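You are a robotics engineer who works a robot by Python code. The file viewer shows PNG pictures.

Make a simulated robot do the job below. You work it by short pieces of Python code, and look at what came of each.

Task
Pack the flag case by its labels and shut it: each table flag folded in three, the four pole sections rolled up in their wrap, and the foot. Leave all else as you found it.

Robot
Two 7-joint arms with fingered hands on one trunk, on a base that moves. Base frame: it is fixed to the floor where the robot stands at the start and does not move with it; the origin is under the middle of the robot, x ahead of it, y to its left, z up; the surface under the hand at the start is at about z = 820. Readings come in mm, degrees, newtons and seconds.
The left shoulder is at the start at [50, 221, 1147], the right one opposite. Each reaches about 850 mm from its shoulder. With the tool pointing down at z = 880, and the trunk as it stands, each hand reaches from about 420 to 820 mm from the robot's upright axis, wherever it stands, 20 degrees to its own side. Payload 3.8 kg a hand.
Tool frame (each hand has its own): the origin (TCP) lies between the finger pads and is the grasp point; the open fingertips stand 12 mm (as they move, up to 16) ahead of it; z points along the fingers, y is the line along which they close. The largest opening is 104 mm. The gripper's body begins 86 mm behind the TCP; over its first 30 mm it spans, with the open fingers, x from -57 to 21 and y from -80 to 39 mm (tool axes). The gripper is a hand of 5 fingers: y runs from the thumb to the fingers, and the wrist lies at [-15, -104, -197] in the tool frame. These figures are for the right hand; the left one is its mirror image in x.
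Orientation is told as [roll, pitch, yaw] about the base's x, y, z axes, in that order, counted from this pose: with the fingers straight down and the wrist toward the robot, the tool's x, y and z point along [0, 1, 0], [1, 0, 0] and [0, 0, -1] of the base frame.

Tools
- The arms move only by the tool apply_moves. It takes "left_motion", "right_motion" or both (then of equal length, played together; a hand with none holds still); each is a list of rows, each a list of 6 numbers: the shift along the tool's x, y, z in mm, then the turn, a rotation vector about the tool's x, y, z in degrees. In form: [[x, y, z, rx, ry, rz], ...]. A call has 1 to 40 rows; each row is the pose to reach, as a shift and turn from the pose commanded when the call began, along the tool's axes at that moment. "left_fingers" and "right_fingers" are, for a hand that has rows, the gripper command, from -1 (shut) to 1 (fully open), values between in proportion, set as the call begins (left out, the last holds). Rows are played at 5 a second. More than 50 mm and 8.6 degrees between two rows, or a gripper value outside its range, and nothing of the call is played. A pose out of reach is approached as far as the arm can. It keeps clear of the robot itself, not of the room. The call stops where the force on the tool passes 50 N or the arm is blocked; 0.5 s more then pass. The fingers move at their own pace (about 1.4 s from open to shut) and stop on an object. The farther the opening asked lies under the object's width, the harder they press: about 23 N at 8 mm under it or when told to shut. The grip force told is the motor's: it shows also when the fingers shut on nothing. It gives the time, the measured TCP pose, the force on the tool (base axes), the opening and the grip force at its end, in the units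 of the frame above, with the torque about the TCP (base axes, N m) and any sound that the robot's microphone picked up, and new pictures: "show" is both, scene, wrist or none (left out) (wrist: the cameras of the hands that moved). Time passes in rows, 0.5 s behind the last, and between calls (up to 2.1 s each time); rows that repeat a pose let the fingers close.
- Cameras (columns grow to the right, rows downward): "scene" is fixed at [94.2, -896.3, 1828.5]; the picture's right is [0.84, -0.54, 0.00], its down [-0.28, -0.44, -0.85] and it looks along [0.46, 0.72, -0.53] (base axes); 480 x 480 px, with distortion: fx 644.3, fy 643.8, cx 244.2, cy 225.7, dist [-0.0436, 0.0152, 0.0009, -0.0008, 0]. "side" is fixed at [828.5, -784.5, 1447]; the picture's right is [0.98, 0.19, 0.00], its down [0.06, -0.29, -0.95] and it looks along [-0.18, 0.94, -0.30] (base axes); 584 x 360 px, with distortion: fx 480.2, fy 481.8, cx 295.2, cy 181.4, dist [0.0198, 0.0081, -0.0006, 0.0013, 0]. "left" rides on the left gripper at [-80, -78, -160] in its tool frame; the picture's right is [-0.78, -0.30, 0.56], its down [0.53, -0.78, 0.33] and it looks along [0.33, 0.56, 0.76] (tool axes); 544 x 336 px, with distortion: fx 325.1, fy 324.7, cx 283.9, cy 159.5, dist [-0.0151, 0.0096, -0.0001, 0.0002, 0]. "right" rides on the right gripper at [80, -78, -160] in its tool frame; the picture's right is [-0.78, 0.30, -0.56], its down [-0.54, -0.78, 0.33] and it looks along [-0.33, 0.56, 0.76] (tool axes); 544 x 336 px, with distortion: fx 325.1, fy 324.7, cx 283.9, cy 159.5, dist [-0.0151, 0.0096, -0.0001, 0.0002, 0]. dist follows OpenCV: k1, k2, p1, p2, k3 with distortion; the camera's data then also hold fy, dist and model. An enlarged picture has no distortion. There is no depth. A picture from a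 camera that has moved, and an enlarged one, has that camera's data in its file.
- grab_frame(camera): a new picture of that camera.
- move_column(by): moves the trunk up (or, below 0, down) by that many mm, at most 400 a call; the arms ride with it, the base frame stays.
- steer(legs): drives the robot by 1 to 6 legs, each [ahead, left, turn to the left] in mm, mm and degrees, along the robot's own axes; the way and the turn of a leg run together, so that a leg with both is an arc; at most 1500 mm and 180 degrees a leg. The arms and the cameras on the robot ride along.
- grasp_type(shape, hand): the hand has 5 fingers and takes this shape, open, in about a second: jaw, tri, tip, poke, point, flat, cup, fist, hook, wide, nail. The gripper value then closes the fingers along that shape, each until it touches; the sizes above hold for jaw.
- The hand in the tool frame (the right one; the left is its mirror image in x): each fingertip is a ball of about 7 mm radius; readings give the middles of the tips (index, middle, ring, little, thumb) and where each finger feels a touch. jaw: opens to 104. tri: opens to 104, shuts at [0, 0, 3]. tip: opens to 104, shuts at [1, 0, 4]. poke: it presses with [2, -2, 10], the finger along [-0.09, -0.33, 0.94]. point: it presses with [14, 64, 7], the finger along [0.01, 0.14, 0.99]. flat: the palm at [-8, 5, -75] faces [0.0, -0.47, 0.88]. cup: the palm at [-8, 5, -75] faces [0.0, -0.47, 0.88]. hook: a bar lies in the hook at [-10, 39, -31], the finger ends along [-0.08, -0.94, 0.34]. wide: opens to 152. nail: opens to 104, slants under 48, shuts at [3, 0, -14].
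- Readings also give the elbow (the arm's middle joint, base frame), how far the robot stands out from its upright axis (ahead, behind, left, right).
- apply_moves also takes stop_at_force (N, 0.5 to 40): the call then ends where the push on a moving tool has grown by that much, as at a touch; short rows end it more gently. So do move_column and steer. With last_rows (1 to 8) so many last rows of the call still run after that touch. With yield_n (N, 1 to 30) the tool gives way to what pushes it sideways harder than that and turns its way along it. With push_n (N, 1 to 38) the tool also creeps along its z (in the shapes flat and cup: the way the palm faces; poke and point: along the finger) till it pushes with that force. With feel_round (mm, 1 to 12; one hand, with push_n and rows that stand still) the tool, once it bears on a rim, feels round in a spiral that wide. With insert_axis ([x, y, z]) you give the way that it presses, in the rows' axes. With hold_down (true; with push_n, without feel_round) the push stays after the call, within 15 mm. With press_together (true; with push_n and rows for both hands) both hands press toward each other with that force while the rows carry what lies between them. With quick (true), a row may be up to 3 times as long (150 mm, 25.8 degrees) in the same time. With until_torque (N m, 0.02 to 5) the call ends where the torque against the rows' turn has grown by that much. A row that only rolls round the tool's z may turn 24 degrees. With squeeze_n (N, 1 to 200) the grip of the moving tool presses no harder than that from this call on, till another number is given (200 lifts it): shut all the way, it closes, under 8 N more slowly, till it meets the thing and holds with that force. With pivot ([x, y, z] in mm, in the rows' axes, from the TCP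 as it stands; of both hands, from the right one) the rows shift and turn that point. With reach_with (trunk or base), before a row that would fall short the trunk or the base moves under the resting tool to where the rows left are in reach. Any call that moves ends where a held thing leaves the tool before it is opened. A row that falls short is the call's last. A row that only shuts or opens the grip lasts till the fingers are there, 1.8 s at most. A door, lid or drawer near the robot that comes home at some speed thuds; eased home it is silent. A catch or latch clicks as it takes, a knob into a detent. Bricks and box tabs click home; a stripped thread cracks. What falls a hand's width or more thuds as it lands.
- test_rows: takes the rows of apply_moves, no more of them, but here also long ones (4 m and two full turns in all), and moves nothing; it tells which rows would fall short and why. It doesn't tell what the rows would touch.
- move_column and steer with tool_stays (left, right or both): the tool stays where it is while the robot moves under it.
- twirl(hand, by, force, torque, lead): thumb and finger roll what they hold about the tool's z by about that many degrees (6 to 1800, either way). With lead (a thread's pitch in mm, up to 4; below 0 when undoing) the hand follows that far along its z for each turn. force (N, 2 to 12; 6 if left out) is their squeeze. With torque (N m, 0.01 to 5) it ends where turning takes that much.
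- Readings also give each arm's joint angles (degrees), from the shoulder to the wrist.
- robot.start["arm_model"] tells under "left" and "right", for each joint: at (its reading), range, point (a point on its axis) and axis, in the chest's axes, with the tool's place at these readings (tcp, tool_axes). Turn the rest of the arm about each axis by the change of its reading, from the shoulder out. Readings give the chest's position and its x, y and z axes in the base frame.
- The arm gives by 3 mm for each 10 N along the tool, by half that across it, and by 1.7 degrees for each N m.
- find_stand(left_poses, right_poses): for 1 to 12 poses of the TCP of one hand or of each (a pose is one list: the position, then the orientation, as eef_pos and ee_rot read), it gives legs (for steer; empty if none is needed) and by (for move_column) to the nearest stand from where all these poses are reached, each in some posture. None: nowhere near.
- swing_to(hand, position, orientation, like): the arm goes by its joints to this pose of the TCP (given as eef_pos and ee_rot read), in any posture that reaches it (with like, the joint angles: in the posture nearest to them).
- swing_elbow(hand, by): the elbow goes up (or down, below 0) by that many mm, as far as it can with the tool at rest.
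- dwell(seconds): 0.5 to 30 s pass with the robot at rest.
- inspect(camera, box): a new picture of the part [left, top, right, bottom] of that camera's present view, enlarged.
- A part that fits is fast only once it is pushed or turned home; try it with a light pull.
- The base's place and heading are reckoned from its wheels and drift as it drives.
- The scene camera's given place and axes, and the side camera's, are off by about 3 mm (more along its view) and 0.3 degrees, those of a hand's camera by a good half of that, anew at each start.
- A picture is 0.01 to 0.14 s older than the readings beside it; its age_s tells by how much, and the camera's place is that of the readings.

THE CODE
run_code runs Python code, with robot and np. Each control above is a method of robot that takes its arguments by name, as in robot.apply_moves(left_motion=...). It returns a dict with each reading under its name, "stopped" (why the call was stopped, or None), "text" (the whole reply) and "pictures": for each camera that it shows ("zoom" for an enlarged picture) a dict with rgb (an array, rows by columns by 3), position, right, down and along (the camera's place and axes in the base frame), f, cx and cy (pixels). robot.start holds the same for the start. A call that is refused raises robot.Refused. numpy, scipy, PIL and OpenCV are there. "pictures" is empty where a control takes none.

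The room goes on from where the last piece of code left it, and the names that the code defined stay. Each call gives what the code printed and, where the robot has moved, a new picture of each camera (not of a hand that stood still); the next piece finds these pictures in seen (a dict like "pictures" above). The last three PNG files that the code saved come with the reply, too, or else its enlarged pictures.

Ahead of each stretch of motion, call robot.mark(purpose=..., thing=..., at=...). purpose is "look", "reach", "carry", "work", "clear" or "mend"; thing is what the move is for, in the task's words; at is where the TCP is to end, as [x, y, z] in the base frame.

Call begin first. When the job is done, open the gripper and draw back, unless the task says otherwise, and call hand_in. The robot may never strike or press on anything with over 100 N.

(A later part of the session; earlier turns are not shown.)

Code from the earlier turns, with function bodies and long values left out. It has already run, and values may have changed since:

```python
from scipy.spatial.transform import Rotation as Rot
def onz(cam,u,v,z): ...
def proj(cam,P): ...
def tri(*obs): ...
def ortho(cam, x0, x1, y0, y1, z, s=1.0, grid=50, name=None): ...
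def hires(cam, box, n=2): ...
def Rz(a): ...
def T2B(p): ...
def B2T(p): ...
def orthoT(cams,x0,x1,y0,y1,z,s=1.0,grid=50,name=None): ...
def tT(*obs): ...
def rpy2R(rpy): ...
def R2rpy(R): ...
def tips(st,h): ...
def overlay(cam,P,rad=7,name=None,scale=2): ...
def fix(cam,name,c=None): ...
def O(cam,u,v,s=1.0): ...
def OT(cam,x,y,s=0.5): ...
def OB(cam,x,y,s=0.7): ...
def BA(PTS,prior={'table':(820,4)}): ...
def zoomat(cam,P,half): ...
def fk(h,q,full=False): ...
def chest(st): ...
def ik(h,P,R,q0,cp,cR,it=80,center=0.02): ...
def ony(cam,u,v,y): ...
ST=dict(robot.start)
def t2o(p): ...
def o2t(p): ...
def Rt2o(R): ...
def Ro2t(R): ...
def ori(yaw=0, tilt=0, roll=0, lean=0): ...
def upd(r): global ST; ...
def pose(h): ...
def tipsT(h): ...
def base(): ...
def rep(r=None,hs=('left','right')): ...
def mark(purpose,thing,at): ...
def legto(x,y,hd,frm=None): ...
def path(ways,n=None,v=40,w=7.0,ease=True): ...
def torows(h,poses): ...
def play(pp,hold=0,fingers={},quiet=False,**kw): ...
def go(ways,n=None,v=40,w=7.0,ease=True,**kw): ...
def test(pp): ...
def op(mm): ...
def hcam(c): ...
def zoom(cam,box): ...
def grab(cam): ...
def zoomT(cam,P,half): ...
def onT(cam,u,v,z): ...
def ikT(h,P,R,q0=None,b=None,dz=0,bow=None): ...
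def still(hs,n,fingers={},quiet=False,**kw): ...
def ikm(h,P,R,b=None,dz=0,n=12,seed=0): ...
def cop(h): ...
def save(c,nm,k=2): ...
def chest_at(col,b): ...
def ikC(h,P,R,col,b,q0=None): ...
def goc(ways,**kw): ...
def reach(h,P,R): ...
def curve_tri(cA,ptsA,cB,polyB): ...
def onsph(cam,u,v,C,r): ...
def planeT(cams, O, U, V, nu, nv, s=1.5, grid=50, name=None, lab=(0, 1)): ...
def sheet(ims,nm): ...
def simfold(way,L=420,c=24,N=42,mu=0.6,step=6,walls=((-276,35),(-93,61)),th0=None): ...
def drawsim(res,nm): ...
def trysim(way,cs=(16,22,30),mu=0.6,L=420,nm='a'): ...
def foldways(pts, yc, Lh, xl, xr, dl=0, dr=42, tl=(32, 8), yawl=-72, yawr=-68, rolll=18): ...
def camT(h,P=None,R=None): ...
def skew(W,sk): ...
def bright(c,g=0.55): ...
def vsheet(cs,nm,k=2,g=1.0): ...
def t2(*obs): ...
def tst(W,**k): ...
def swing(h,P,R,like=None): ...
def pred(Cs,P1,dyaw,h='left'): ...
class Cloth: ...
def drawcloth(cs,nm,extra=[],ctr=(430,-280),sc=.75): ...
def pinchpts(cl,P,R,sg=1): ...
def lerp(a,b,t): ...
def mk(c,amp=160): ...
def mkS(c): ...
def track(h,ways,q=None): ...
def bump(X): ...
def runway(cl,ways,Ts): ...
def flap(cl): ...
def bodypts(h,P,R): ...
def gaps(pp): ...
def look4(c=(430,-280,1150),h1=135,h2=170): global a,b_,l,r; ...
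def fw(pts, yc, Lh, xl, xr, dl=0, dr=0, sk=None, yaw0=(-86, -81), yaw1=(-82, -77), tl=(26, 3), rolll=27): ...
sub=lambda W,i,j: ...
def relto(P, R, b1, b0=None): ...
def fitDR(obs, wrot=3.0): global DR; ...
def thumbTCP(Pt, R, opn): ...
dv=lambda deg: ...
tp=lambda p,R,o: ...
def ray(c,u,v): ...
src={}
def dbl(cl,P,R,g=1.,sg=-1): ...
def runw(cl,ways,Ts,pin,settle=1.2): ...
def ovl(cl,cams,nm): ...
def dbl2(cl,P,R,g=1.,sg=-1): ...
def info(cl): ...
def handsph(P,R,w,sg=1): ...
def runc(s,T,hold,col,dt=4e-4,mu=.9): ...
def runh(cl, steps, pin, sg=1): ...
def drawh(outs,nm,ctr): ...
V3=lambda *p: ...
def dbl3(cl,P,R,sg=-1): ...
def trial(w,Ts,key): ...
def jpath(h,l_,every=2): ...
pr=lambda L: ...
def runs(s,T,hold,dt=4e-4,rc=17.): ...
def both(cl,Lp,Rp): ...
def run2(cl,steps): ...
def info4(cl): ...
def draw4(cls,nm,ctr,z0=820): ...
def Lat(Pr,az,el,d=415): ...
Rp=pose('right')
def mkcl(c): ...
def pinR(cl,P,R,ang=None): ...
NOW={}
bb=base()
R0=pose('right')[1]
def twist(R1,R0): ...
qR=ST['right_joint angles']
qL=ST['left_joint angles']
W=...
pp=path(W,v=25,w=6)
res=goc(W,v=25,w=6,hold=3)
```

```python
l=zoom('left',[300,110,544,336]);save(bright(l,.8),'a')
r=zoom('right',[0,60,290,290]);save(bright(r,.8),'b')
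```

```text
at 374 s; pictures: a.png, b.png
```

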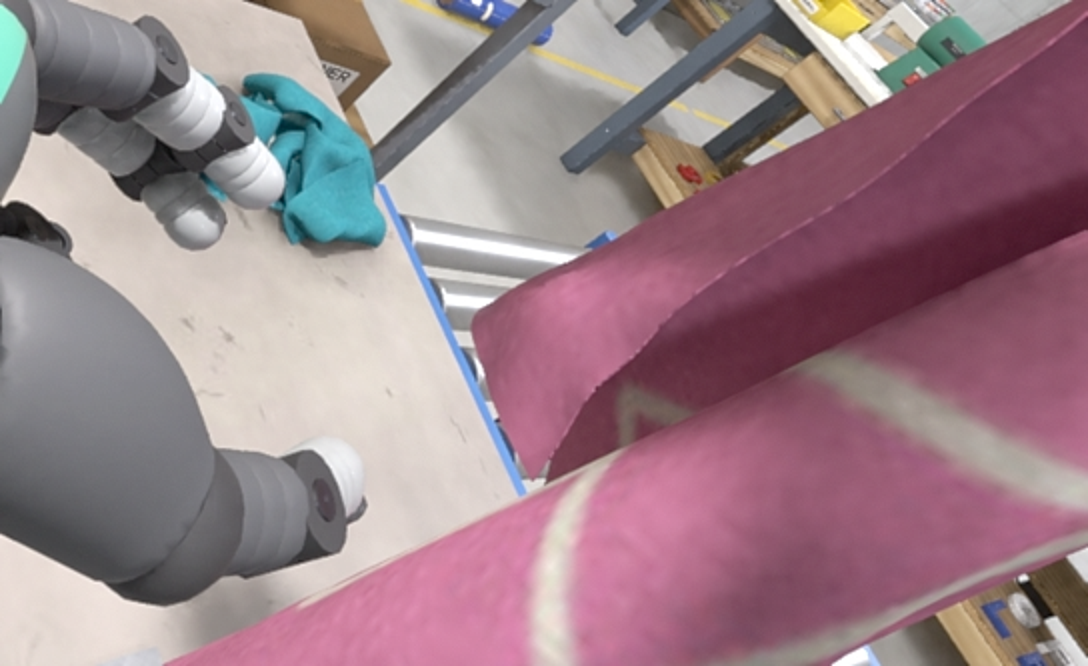

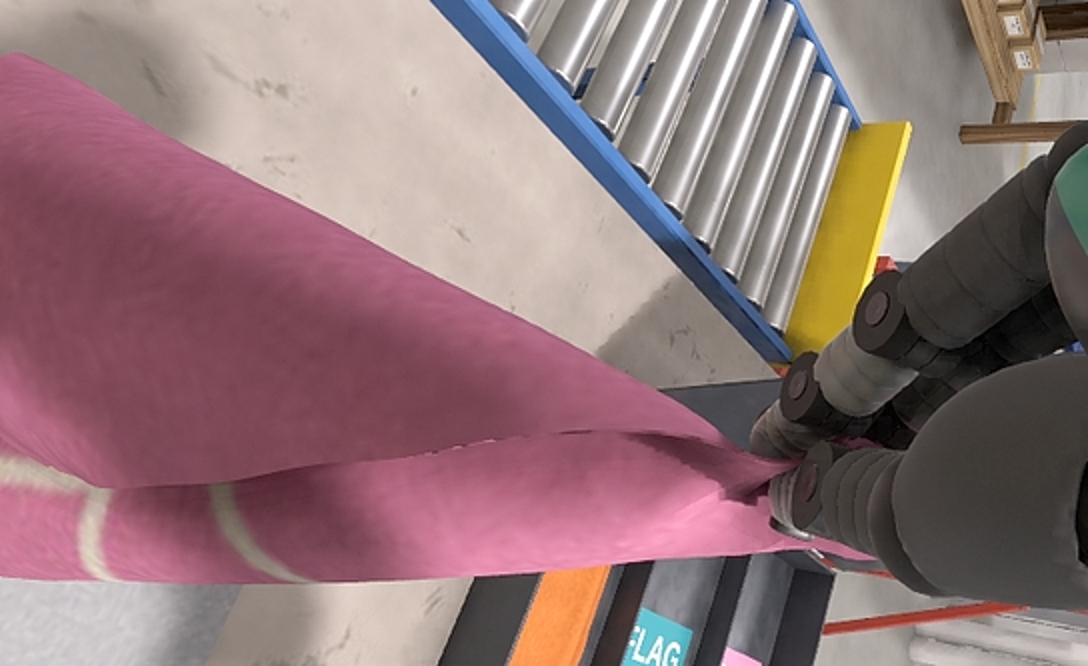

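```python
print('P4',t2((l,533,480),(r,95,487)))
edgeR=[(95,487),(150,486),(215,483),(280,470),(350,461),(430,452),(500,438),(580,431),(640,433),(720,443)]
print('short',curve_tri(l,[(545,465),(580,410),(620,365),(690,300),(760,248),(860,188),(950,117),(1040,48)],r,edgeR))
print('low',curve_tri(l,[(520,460),(500,415),(484,370),(473,325)],r,[(95,487),(60,465),(0,420),(-30,340),(-30,200),(0,57)]))
print('pattern',t2((l,597,462),(r,100,490)),t2((l,810,368),(r,218,486)),t2((l,552,660),(r,98,578)),t2((l,1085,500),(r,305,580)))
print(o2t(np.array(l['position'])).round(),o2t(np.array(r['position'])).round(),tipsT('left').round()[[0,1,4]])
```

```text
P4 (array([ 463.3,  388.2, 1121.2]), [5.5, 5.5])
short [(array([ 463.,  390., 1126.]), 5.0), (array([ 463.,  397., 1140.]), 4.2), (array([ 463.,  403., 1154.]), 2.5), (array([ 463.,  409., 1174.]), 0.0), (array([ 465.,  411., 1192.]), 0.0), (array([ 469.,  412., 1214.]), 0.0), (array([ 472.,  415., 1233.]), 0.1), (array([ 475.,  418., 1252.]), 0.0)]
low [(array([ 472.,  401., 1110.]), 0.1), (array([ 486.,  418., 1101.]), 0.0), (array([ 489.,  428., 1104.]), 3.9), (array([ 485.,  435., 1112.]), 8.2)]
pattern (array([ 464.5,  389.2, 1134.8]), [0.7, 0.7]) (array([ 472.6,  388.4, 1183.4]), [0.8, 0.8]) (array([ 444.5,  358.6, 1112.2]), [3.4, 3.4]) (array([ 458.7,  356.6, 1205.8]), [9.8, 9.8])
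[ 256.  336. 1254.] [ 450.  545. 1435.] [[ 384.  456. 1137.]
 [ 378.  457. 1119.]
 [ 382.  391. 1129.]]
at 374 s; pictures: none, as the robot has not moved
```

```python
W={'left':[((415,430,1185),ori(92,0,-72)),((445,429,1195),ori(92,0,-72)),((484,428,1195),ori(92,0,-72))]}
mark('reach','pink table flag, second corner',(484,428,1195))
res=goc(W,v=18,w=6,hold=1,fingers={'left':op(40)})
l=zoom('left',[200,90,470,320]);save(bright(l,.8),'a')
r=zoom('right',[0,60,290,290]);save(bright(r,.8),'b')
b_=zoomT('side',(480,410,1170),60);save(bright(b_,.8),'c');print(tipsT('left').round()[[0,1,4]])
```

```text
| left joints allow a turn about the tool's z of: [220.0, -40.0]
left P [ 483.1  427.  1192.4] rpy [-71.9   0.1  92.2] F [-0.1, -0.6, -0.8] w 39.7 g 0.0 q [45, -2, -61, 100, -40, -107, 143]
base [-36.5 327.6  15. ] chest [ -61.3  323.5 1305.9] bow 1.1 t 376.3
[[ 489.  454. 1199.]
 [ 483.  454. 1183.]
 [ 487.  400. 1191.]]
at 377 s; pictures: scene, left, side, a.png, b.png, c.png
```

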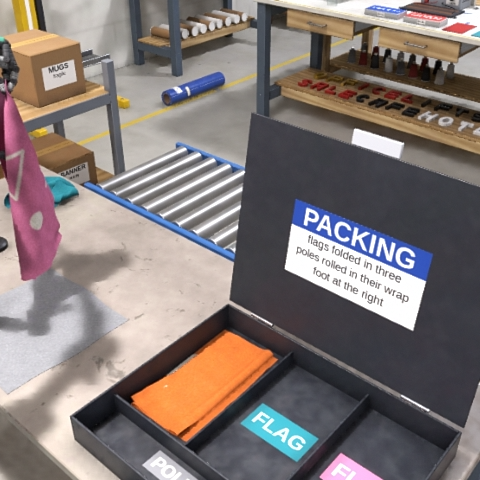

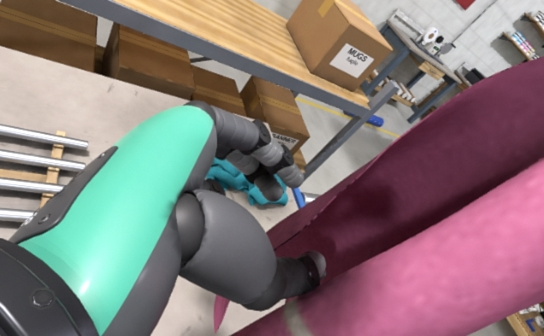

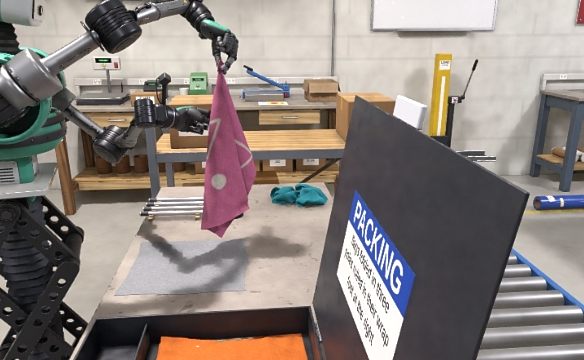

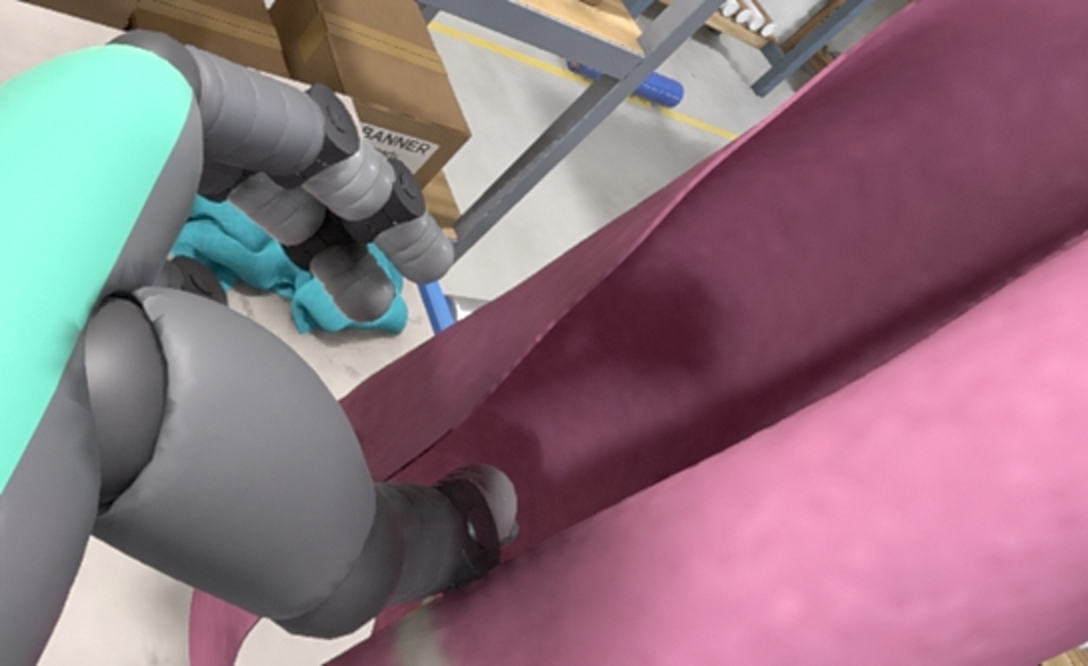

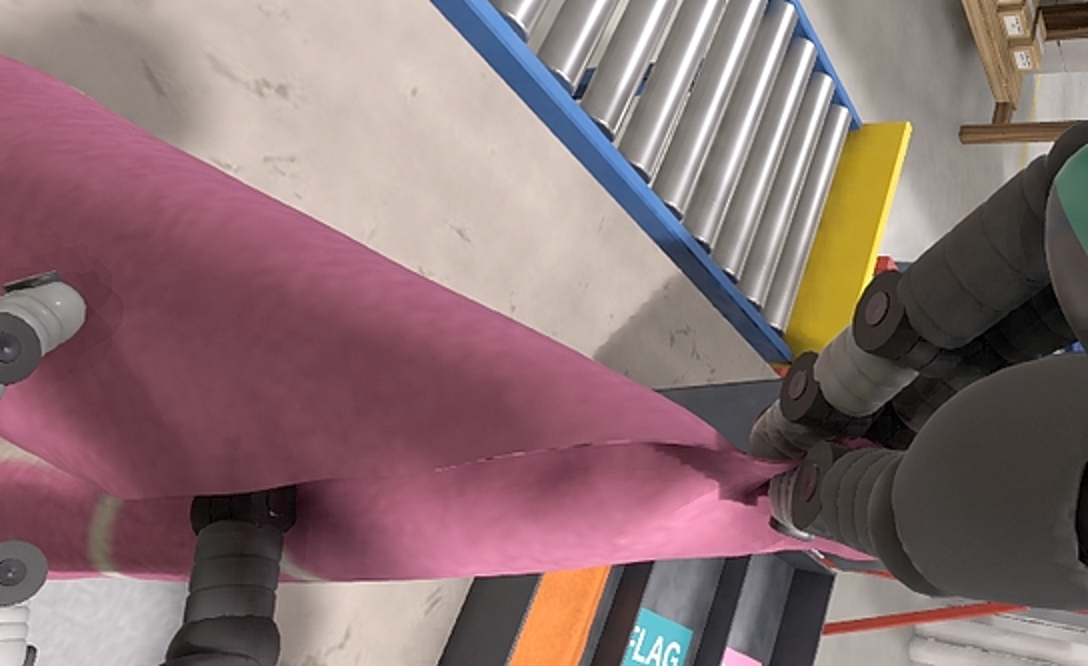

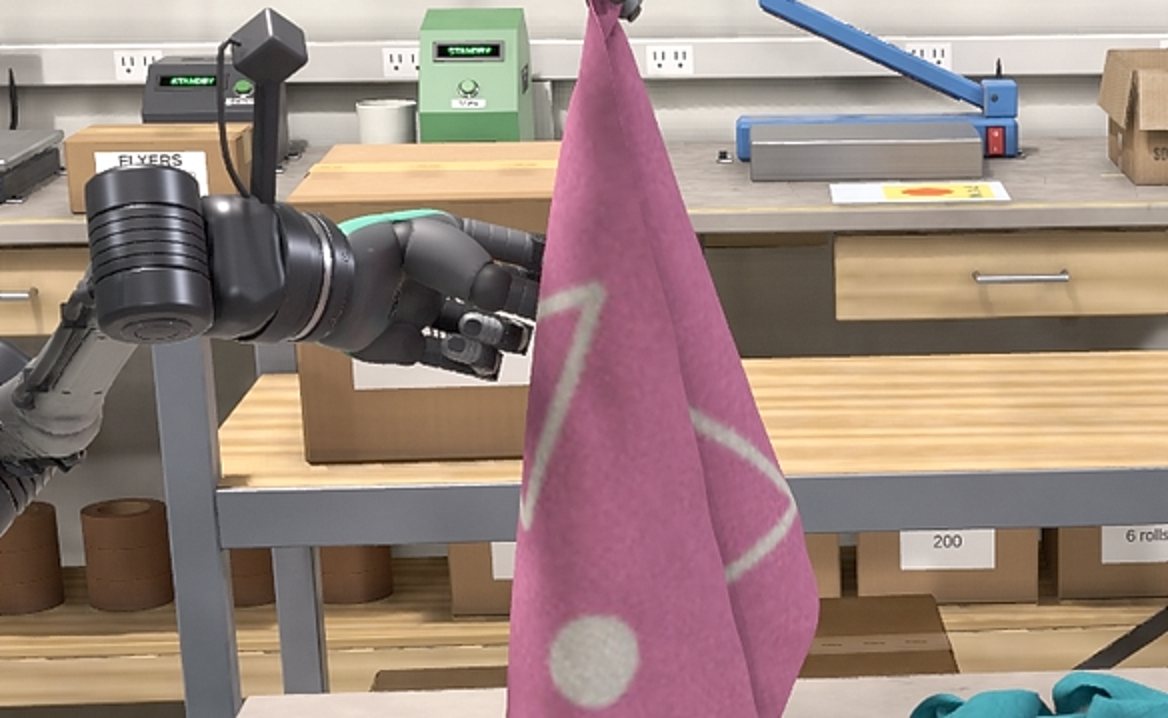

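```python
W={'left':[((493,428,1175),ori(92,0,-72)),((496,426,1143),ori(92,0,-72))]}
res=goc(W,v=14,w=6,hold=1)
l=zoom('left',[200,90,470,320]);save(bright(l,.8),'a')
r=zoom('right',[0,110,200,280]);save(bright(r,.8),'b')
b_=zoomT('side',(480,410,1150),40);save(bright(b_,.8),'c');print(tipsT('left').round()[[0,1,4]])
```

```text
| left joints allow a turn about the tool's z of: [220.0, -50.0]
left P [ 495.2  428.4 1144.6] rpy [-72.4  -0.4  91.8] F [0.5, 1.0, 0.4] w 39.7 g 0.0 q [41, -1, -62, 95, -42, -102, 149]
base [-36.5 327.6  15. ] chest [ -61.2  323.5 1305.9] bow 1.1 t 379.4
[[ 501.  456. 1152.]
 [ 496.  455. 1135.]
 [ 499.  401. 1143.]]
at 380 s; pictures: scene, left, side, a.png, b.png, c.png
```

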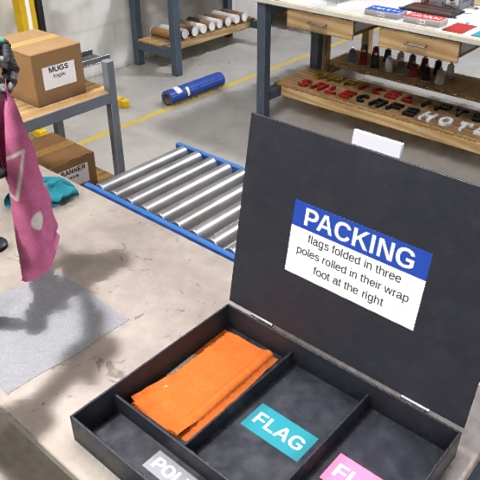

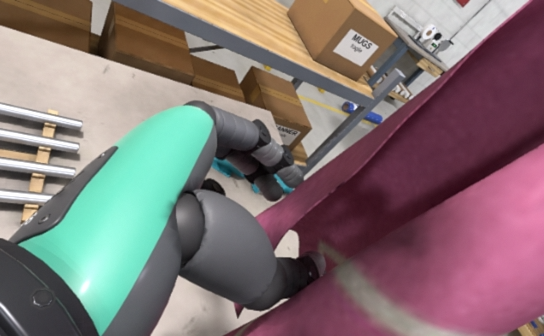

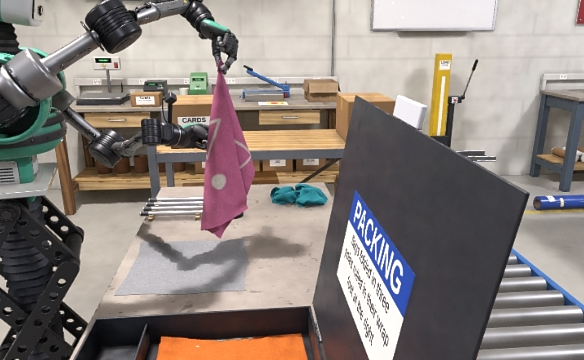

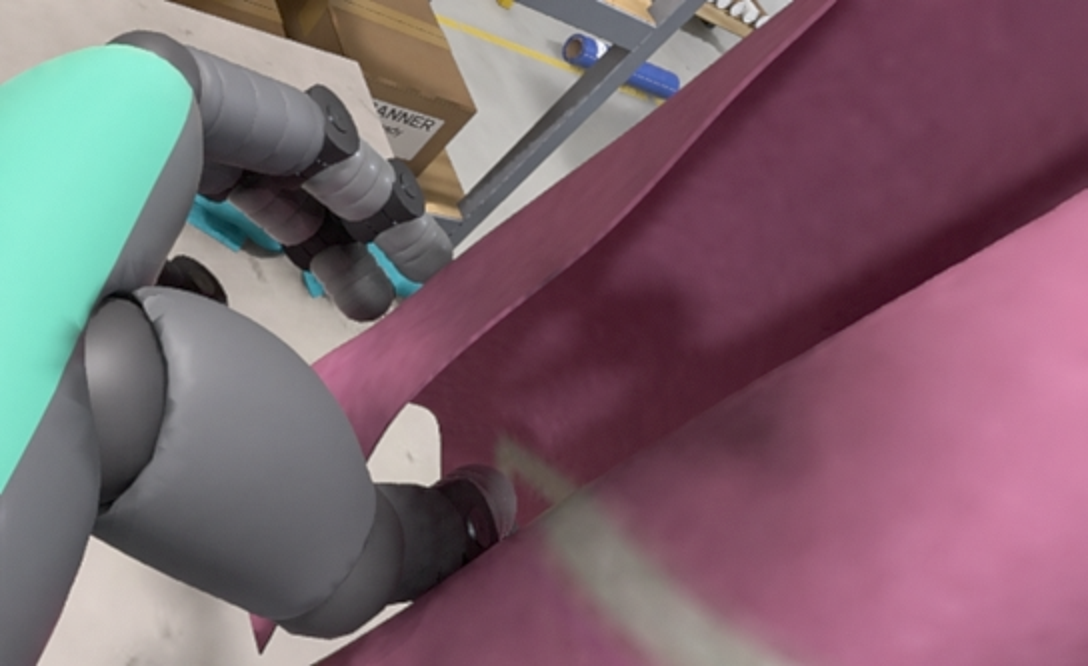

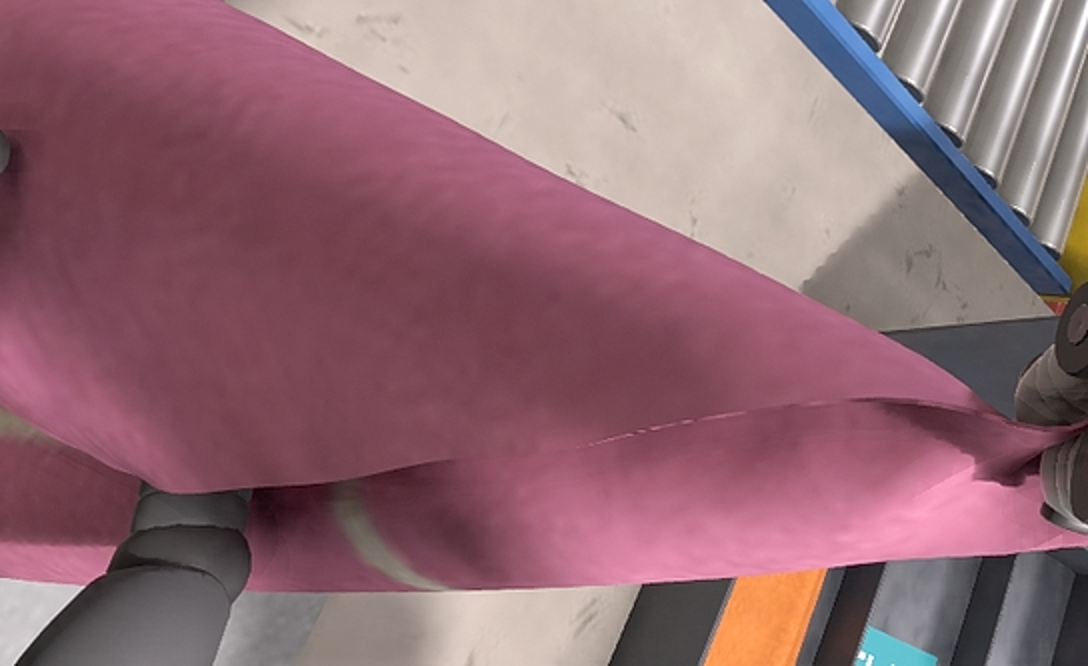

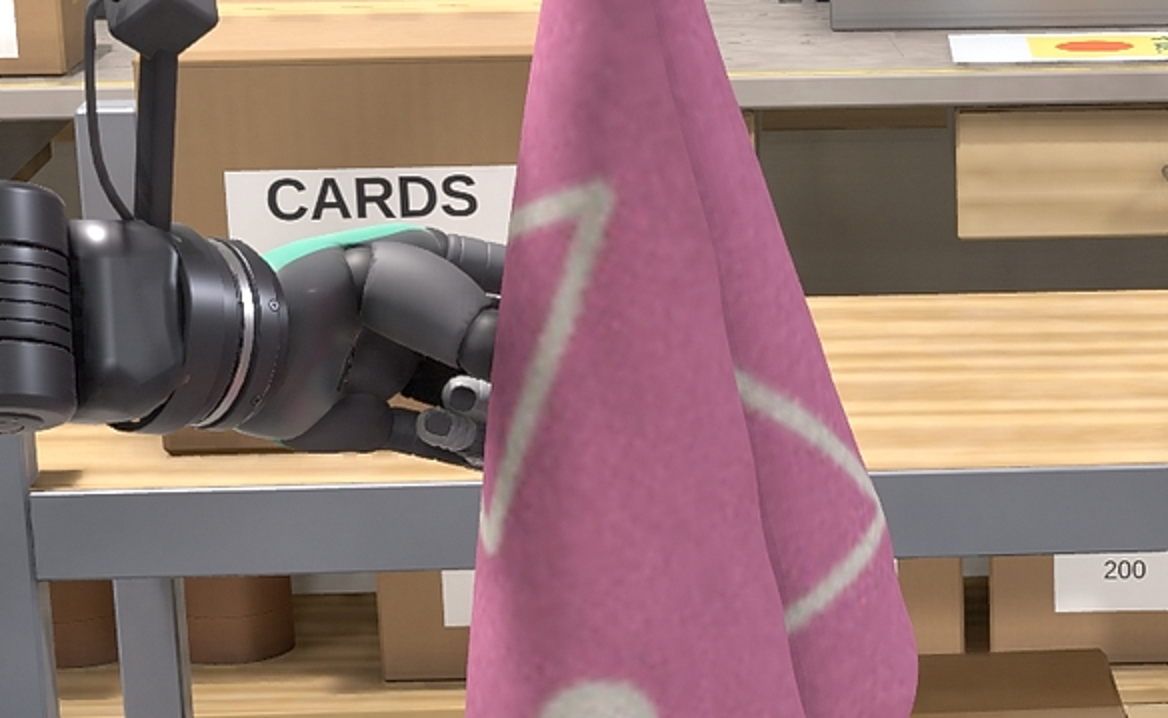

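```python
for p in [(470,405,1150),(470,405,1130),(470,405,1110),(470,405,1095),(470,415,1110),(470,395,1110),(490,425,1105),(500,440,1105)]:
    print(p,[(proj(c,T2B(V3(*p)))[0]*2).round().tolist() for c in (l,r)])
edgeR=[(170,492),(250,489),(340,479),(440,462),(590,445),(750,410),(870,399)]
print(curve_tri(l,[(370,455),(400,408),(470,340),(560,270),(640,205),(740,90)],r,[(0,400),(70,440),(130,470)]+edgeR))
print([onT(r,170/2,492/2,z_).round() for z_ in (1150,1130,1110,1100)])
print([onT(r,0,400/2,z_).round() for z_ in (1130,1110,1100)])
a=zoom('scene',[0,130,60,190]);save(bright(a,.8),'a')
```

```text
(470, 405, 1150) [[353.0, 464.0], [113.0, 424.0]]
(470, 405, 1130) [[293.0, 515.0], [58.0, 412.0]]
(470, 405, 1110) [[241.0, 559.0], [7.0, 402.0]]
(470, 405, 1095) [[205.0, 589.0], [-29.0, 394.0]]
(470, 415, 1110) [[232.0, 510.0], [-44.0, 382.0]]
(470, 395, 1110) [[250.0, 612.0], [56.0, 420.0]]
(490, 425, 1105) [[293.0, 474.0], [-43.0, 271.0]]
(500, 440, 1105) [[315.0, 415.0], [-90.0, 192.0]]
[(array([ 462.,  399., 1165.]), 0.0), (array([ 461.,  402., 1175.]), 0.0), (array([ 463.,  404., 1190.]), 0.1), (array([ 466.,  405., 1207.]), 0.0), (array([ 468.,  406., 1221.]), 0.0), (array([ 471.,  410., 1239.]), 0.0)]
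[array([ 462.,  388., 1150.]), array([ 463.,  377., 1130.]), array([ 464.,  365., 1110.]), array([ 465.,  359., 1100.])]
[array([ 468.,  415., 1130.]), array([ 470.,  406., 1110.]), array([ 471.,  402., 1100.])]
at 380 s; pictures: a.png
```

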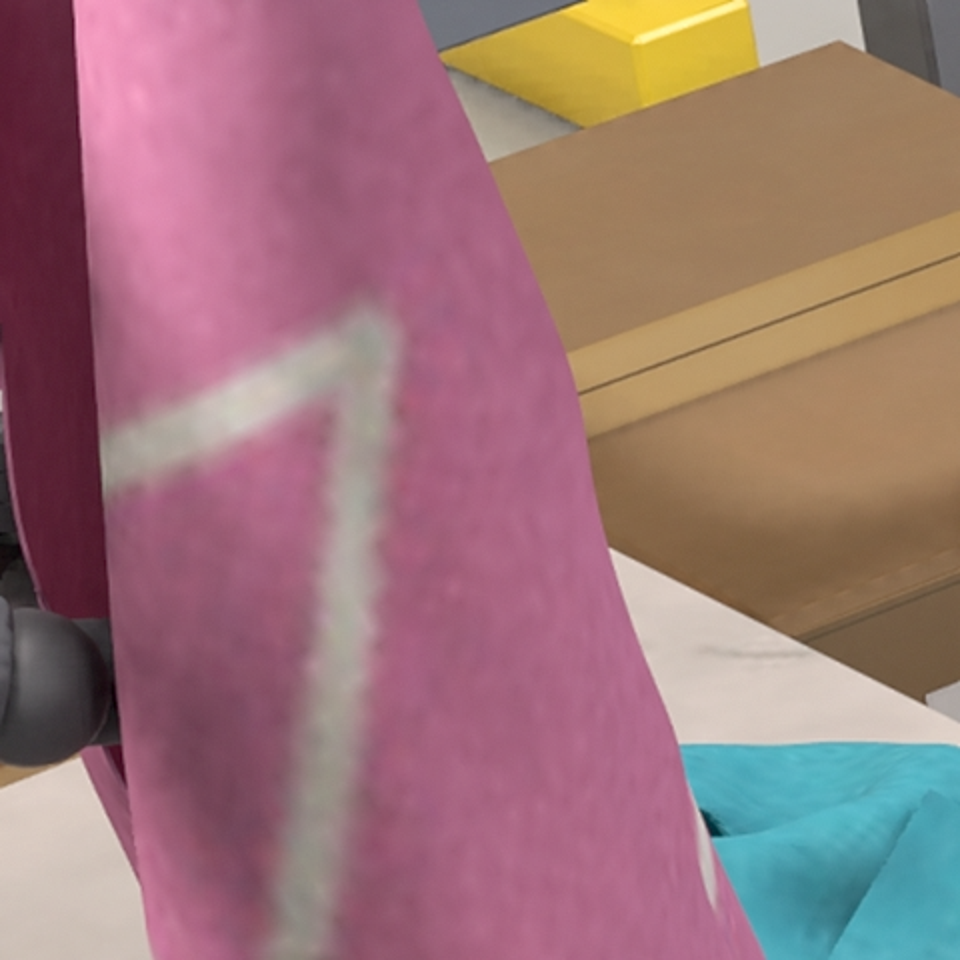

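```python
res=goc({'left':[((483,425,1131),ori(92,0,-72))]},n=3,ease=False)
res=still(['left'],5,fingers={'left':-1},squeeze_n=12)
l=zoom('left',[200,90,470,320]);save(bright(l,.8),'a')
r=zoom('right',[0,110,200,280]);save(bright(r,.8),'b')
a=zoom('scene',[0,130,60,190]);save(bright(a,.8),'c');print(tipsT('left').round()[[0,1,4]])
```

```text
| left joints allow a turn about the tool's z of: [220.0, -40.0]
left P [ 482.8  424.1 1131.2] rpy [-71.8  -0.1  91.8] F [-0.5, -0.1, -0.3] w 39.7 g 0.0 q [40, 0, -64, 96, -42, -103, 150]
base [-36.5 327.6  15. ] chest [ -60.8  323.1 1306.3] bow 1.1 t 381.3
  | left_mean force: [0.06, 0.05, -0.15]
  | right_mean force: [0.11, 0.22, -0.26]
  | left joints allow a turn about the tool's z of: [220.0, -40.0]
left P [ 482.7  424.  1131.4] rpy [-71.8   0.   91.8] F [0.4, 1.0, 0.3] w 0.1 g 0.1 q [40, 0, -64, 96, -42, -103, 150]
base [-36.5 327.6  15. ] chest [ -60.9  323.  1306.3] bow 1.1 t 382.9
[[ 489.  431. 1139.]
 [ 484.  430. 1122.]
 [ 486.  415. 1131.]]
at 384 s; pictures: scene, left, side, a.png, b.png, c.png
```

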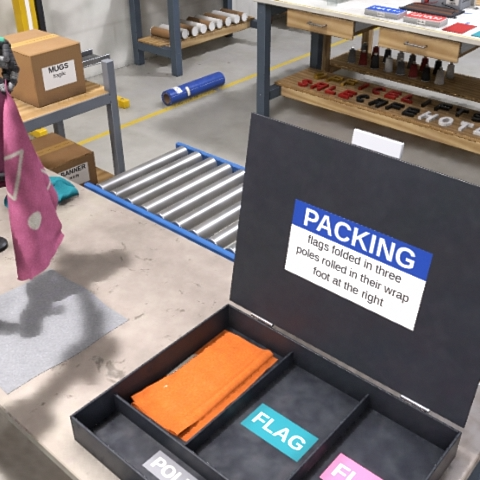

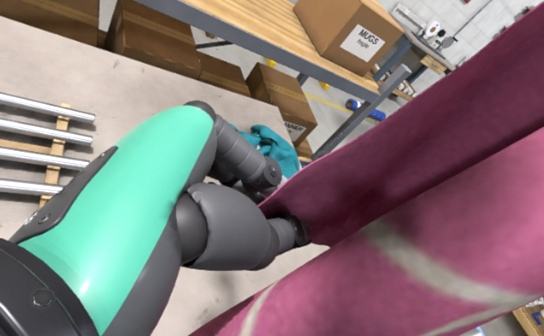

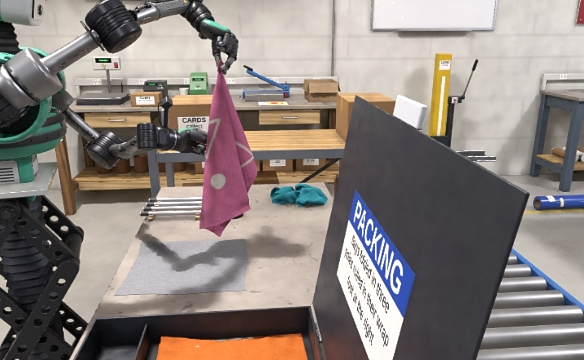

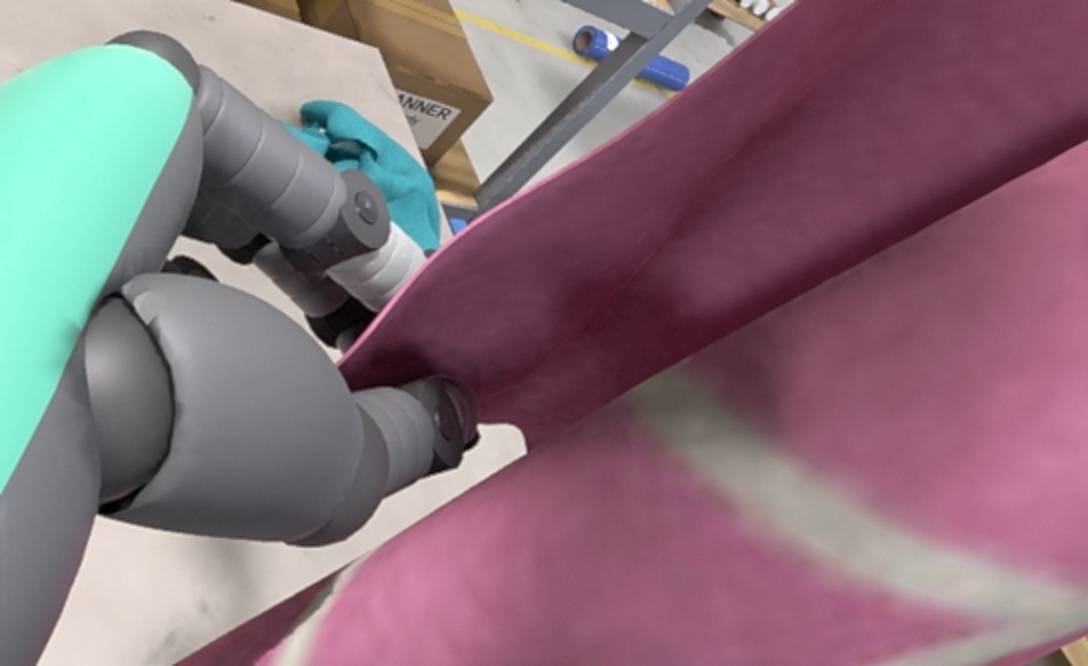

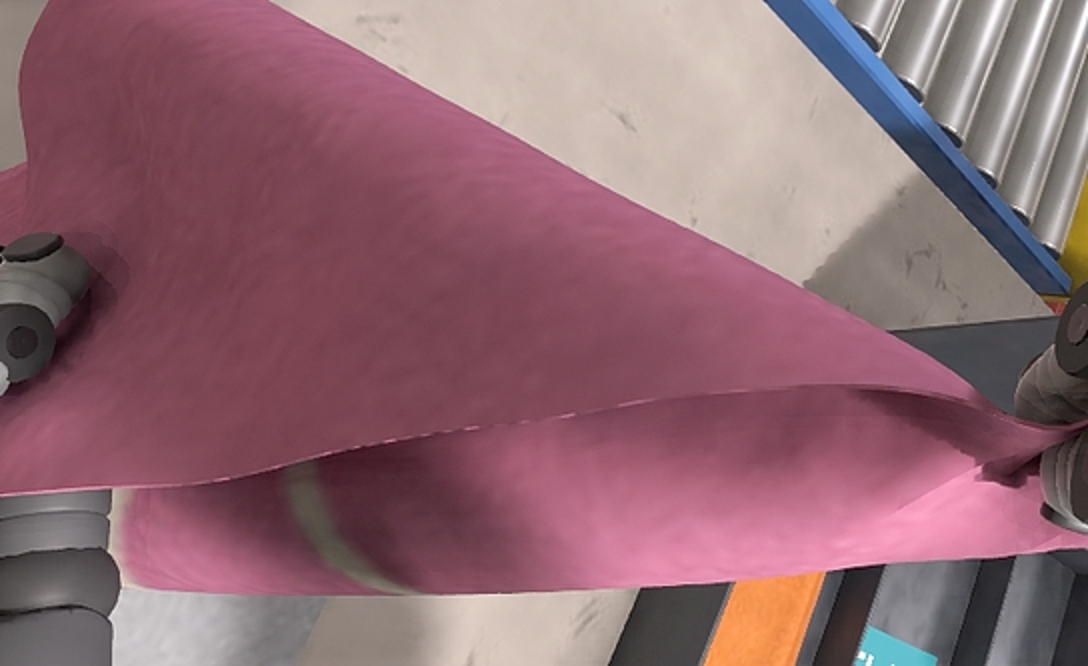

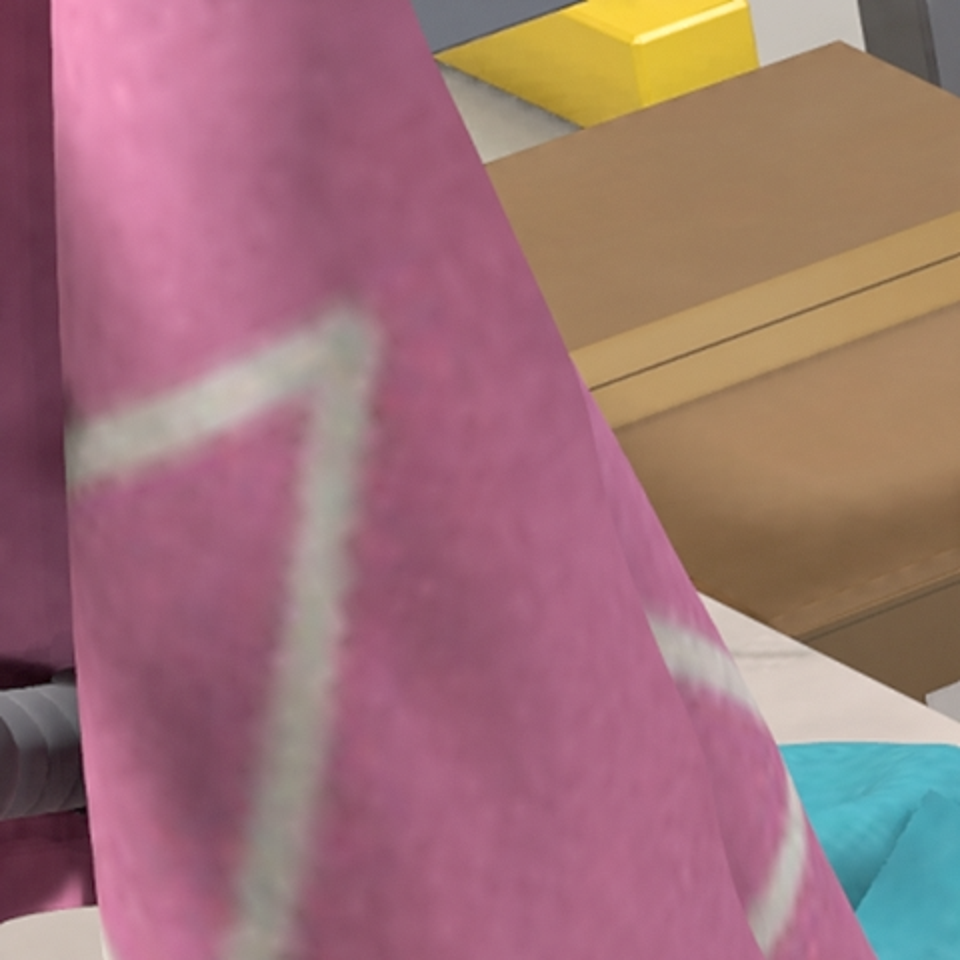

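```python
yc=-564;bF=(-73,yc+218,-35)
for rl in (10,25):
    for (yy,zz) in ((yc-72,1272),(yc+50,1120),(yc-65,960),(yc+55,853)):
        print(rl,(yy,zz),'R',ikC('right',(403,yy,zz),ori(-81,26,rl),18,bF,[40,20,-40,100,0,-80,70])[:3],'L',ikC('left',(630,yy,zz),ori(-86,26,27),18,bF,[80,20,-60,60,50,-70,-20])[:3])
```

```text
10 (-636, 1272) R ([90, -23, -33, 68, -36, -115, 56], 36.7, 5.0) L ([98, 25, -43, 57, 67, -61, -32], 0.0, 0.0)
10 (-514, 1120) R ([66, -23, -51, 74, -45, -115, 70], 97.7, 8.7) L ([67, 53, -37, 90, 76, -50, -31], 0.0, 0.0)
10 (-629, 960) R ([43, -16, -49, 83, -48, -106, 77], 0.0, 0.0) L ([62, 36, -48, 73, 63, -31, -32], 0.0, 0.0)
10 (-509, 853) R ([44, -23, -68, 61, -38, -109, 103], 18.5, 1.7) L ([45, 51, -47, 80, 91, -18, -58], 0.0, 0.0)
25 (-636, 1272) R ([82, -20, -35, 85, -31, -115, 63], 7.5, 1.9) L ([98, 25, -43, 57, 67, -61, -32], 0.0, 0.0)
25 (-514, 1120) R ([59, -23, -55, 89, -43, -115, 78], 32.2, 3.4) L ([67, 53, -37, 90, 76, -50, -31], 0.0, 0.0)
25 (-629, 960) R ([36, -9, -50, 96, -48, -96, 84], 0.0, 0.0) L ([62, 36, -48, 73, 63, -31, -32], 0.0, 0.0)
25 (-509, 853) R ([29, -18, -64, 76, -55, -96, 104], 0.0, 0.0) L ([45, 51, -47, 80, 91, -18, -58], 0.0, 0.0)
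at 384 s; pictures: none, as the robot has not moved
```

```python
new=[(-262,440),(-263,429),(-236,420),(-204,402),(-178,375),(-136,328),(-128,309),(-130,294),(-142,270),(-188,223),(-234,174),(-251,143),(-243,118),(-205,82),(-170,48),(-146,26)]
def fw2(pts_,yc,Lh,xl,xr,sk=None,rl=(27,0),yaw0=(-86,-81),yaw1=(-82,-77),tl=(26,3),dl=0,dr=0):
    W={'left':[],'right':[]}
    for i,(y,H) in enumerate(pts_):
        t=np.interp(H,[40,420],tl[::-1]);u=np.interp(H,[140,400],[1,0]);s=0 if sk is None else sk[i]
        W['left'].append((V3(xl,y+yc+184.5-s/2,828+H+Lh-428+dl),ori(yaw0[0]+u*(yaw1[0]-yaw0[0]),t,rl[0])))
        W['right'].append((V3(xr,y+yc+184.5+s/2,828+H+Lh-428+dr),ori(yaw0[1]+u*(yaw1[1]-yaw0[1]),t,rl[1])))
    return W
for rl in (0,15,25):
  for seed in ([130,0,-115,70,60,-100,100],[60,0,-50,90,-30,-100,70]):
    Wt=fw2(new,yc,428,630,403,rl=(27,rl));q=seed;o=[]
    for P,R in Wt['right']:
        k=ikC('right',P,R,18,bF,q);q=k[0];o.append((k[1]))
    print(rl,o,q,ikC('right',*Wt['right'][0],18,bF,seed)[:3])
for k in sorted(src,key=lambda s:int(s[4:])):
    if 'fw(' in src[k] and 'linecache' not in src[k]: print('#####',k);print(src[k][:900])
```

```text
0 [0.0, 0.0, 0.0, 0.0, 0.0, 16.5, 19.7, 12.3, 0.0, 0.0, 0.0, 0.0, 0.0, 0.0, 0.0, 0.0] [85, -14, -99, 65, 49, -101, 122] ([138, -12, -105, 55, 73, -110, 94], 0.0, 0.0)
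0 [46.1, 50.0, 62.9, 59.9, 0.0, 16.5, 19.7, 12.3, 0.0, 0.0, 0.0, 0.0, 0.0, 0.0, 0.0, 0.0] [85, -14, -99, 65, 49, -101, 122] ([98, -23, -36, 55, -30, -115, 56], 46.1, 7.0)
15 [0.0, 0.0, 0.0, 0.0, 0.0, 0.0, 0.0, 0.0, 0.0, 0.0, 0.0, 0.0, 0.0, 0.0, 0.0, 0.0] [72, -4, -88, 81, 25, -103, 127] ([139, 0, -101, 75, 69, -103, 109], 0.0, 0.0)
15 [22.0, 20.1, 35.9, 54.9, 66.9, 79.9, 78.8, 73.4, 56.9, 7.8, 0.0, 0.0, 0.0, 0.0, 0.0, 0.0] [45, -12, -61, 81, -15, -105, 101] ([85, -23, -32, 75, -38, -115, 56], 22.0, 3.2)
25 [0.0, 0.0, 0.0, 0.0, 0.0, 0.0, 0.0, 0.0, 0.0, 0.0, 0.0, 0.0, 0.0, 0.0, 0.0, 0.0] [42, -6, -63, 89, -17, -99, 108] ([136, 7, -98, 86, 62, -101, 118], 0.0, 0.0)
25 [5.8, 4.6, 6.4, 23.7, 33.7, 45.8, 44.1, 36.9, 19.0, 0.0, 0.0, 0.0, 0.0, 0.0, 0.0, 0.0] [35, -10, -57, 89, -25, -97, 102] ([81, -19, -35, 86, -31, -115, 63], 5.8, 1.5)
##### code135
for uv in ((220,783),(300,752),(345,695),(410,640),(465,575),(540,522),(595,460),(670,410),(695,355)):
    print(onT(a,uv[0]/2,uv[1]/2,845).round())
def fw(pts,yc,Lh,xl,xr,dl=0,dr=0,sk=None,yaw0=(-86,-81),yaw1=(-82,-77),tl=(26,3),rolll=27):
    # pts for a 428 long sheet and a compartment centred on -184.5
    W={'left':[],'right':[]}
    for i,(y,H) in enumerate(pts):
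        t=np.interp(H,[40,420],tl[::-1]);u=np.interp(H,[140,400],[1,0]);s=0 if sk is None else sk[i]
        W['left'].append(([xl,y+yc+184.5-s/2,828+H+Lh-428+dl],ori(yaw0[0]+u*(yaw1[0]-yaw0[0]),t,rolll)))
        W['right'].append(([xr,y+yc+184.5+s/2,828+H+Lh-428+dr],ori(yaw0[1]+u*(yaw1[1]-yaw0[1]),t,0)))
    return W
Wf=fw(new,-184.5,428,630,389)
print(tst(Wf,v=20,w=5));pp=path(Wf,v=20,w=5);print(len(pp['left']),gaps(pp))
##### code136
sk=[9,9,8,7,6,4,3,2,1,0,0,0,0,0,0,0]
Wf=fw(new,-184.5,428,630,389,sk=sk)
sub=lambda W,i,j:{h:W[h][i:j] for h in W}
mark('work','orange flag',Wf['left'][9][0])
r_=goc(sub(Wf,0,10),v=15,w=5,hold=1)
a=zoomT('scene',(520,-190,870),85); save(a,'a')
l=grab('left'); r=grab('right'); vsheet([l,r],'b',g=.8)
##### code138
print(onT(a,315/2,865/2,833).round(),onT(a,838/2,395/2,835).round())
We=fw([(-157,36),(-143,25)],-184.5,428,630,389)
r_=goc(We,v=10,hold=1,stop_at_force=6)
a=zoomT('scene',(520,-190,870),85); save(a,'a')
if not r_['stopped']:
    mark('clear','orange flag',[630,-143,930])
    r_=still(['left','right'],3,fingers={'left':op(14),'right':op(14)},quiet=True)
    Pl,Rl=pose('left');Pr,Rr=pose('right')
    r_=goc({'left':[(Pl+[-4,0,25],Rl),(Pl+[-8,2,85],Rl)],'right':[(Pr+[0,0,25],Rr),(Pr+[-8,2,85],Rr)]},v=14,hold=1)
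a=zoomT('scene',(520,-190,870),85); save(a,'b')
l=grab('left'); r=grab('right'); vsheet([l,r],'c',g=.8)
at 384 s; pictures: none, as the robot has not moved
```

```python
Lf=relto((592,-630,1395),ori(-86,26,25),bF);Rf=relto((372,-630,1395),ori(-81,26,20),bF);print(Lf[0].round(),Rf[0].round())
Pr0=pose('right')[0];Rs=[Pr0+(Rf[0]-Pr0)*f for f in(.2,.5,.8,1)]
Ls=[Lat(Rs[0],105,-66,214),Lat(Rs[1],80,-42,214),Lat(Rs[2],60,-18,215),Lf[0]]
W={'left':list(zip(Ls,[ori(55,0,-60),ori(10,5,-32),ori(-22,16,0),Lf[1]])),'right':list(zip(Rs,[ori(-10,3,-28),ori(-16,10,-12),ori(-25,20,8),Rf[1]]))}
pp=path(W,v=30,w=7);print(len(pp['left']),gaps(pp),[int(np.linalg.norm(p[0]-q[0])) for p,q in zip(pp['left'],pp['right'])]);print(tst(W,v=30,w=7))
print(track('left',W['left']),track('right',W['right']))
```

```text
[ 609.  654. 1395.] [ 467.  486. 1395.]
25 [140, 138, 136, 134, 132, 132, 131, 123, 109, 96, 83, 71, 61, 52, 49, 47, 46, 46, 47, 48, 49, 50, 52, 55, 56] [221, 220, 219, 217, 216, 214, 213, 212, 212, 212, 212, 213, 214, 214, 213, 213, 213, 213, 214, 214, 215, 215, 217, 219, 220]
every row is in reach
([94, 28, -52, 59, 73, -58, -28], 0, array([ 150.,  727., 1337.])) ([134, 5, -102, 84, 68, -100, 116], 0, array([ 246.,  177., 1500.]))
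at 386 s; pictures: scene, side
```

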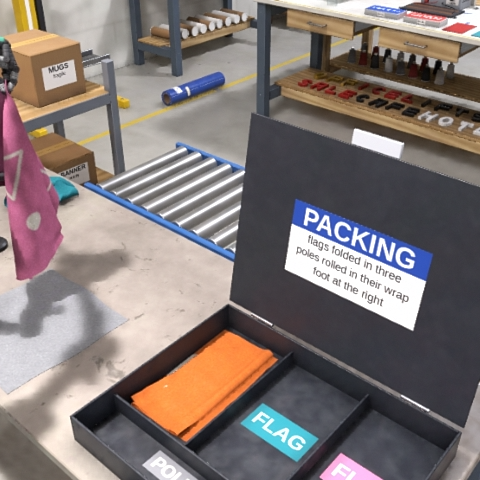

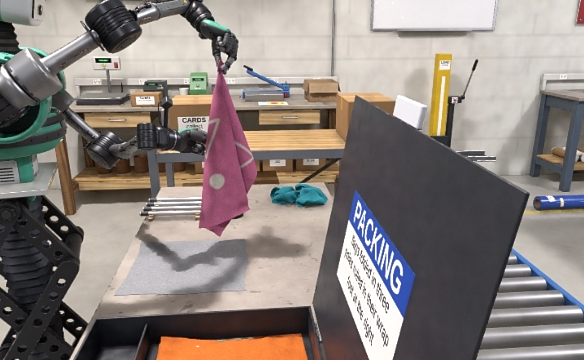

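```python
mark('work','pink table flag',Lf[0])
res=goc(W,v=30,w=7,hold=3)
look4((540,570,1180),110,140)
```

```text
| left_mean force: [0.01, 0.0, -0.06]
  | right_mean force: [0.15, -0.08, -0.13]
  | left joints allow a turn about the tool's z of: [30.0, -120.0]
  | right joints allow a turn about the tool's z of: [60.0, -190.0]
left P [ 608.4  656.  1395. ] rpy [ 24.8 -26.1 -35.6] F [0.6, -0.3, -0.2] w 0.1 g 12.4 q [92, 27, -47, 60, 70, -59, -28]
right P [ 467.3  484.8 1395.2] rpy [ 20.  -25.9 -31.2] F [-0.4, -0.6, 0.2] w 0.0 g 12.5 q [128, 6, -96, 84, 62, -105, 114]
base [-36.5 327.6  15. ] chest [ -60.9  323.4 1307. ] bow 1.0 t 392.3
at 394 s; pictures: scene, right, left, side, a.png, b.png, c.png
```

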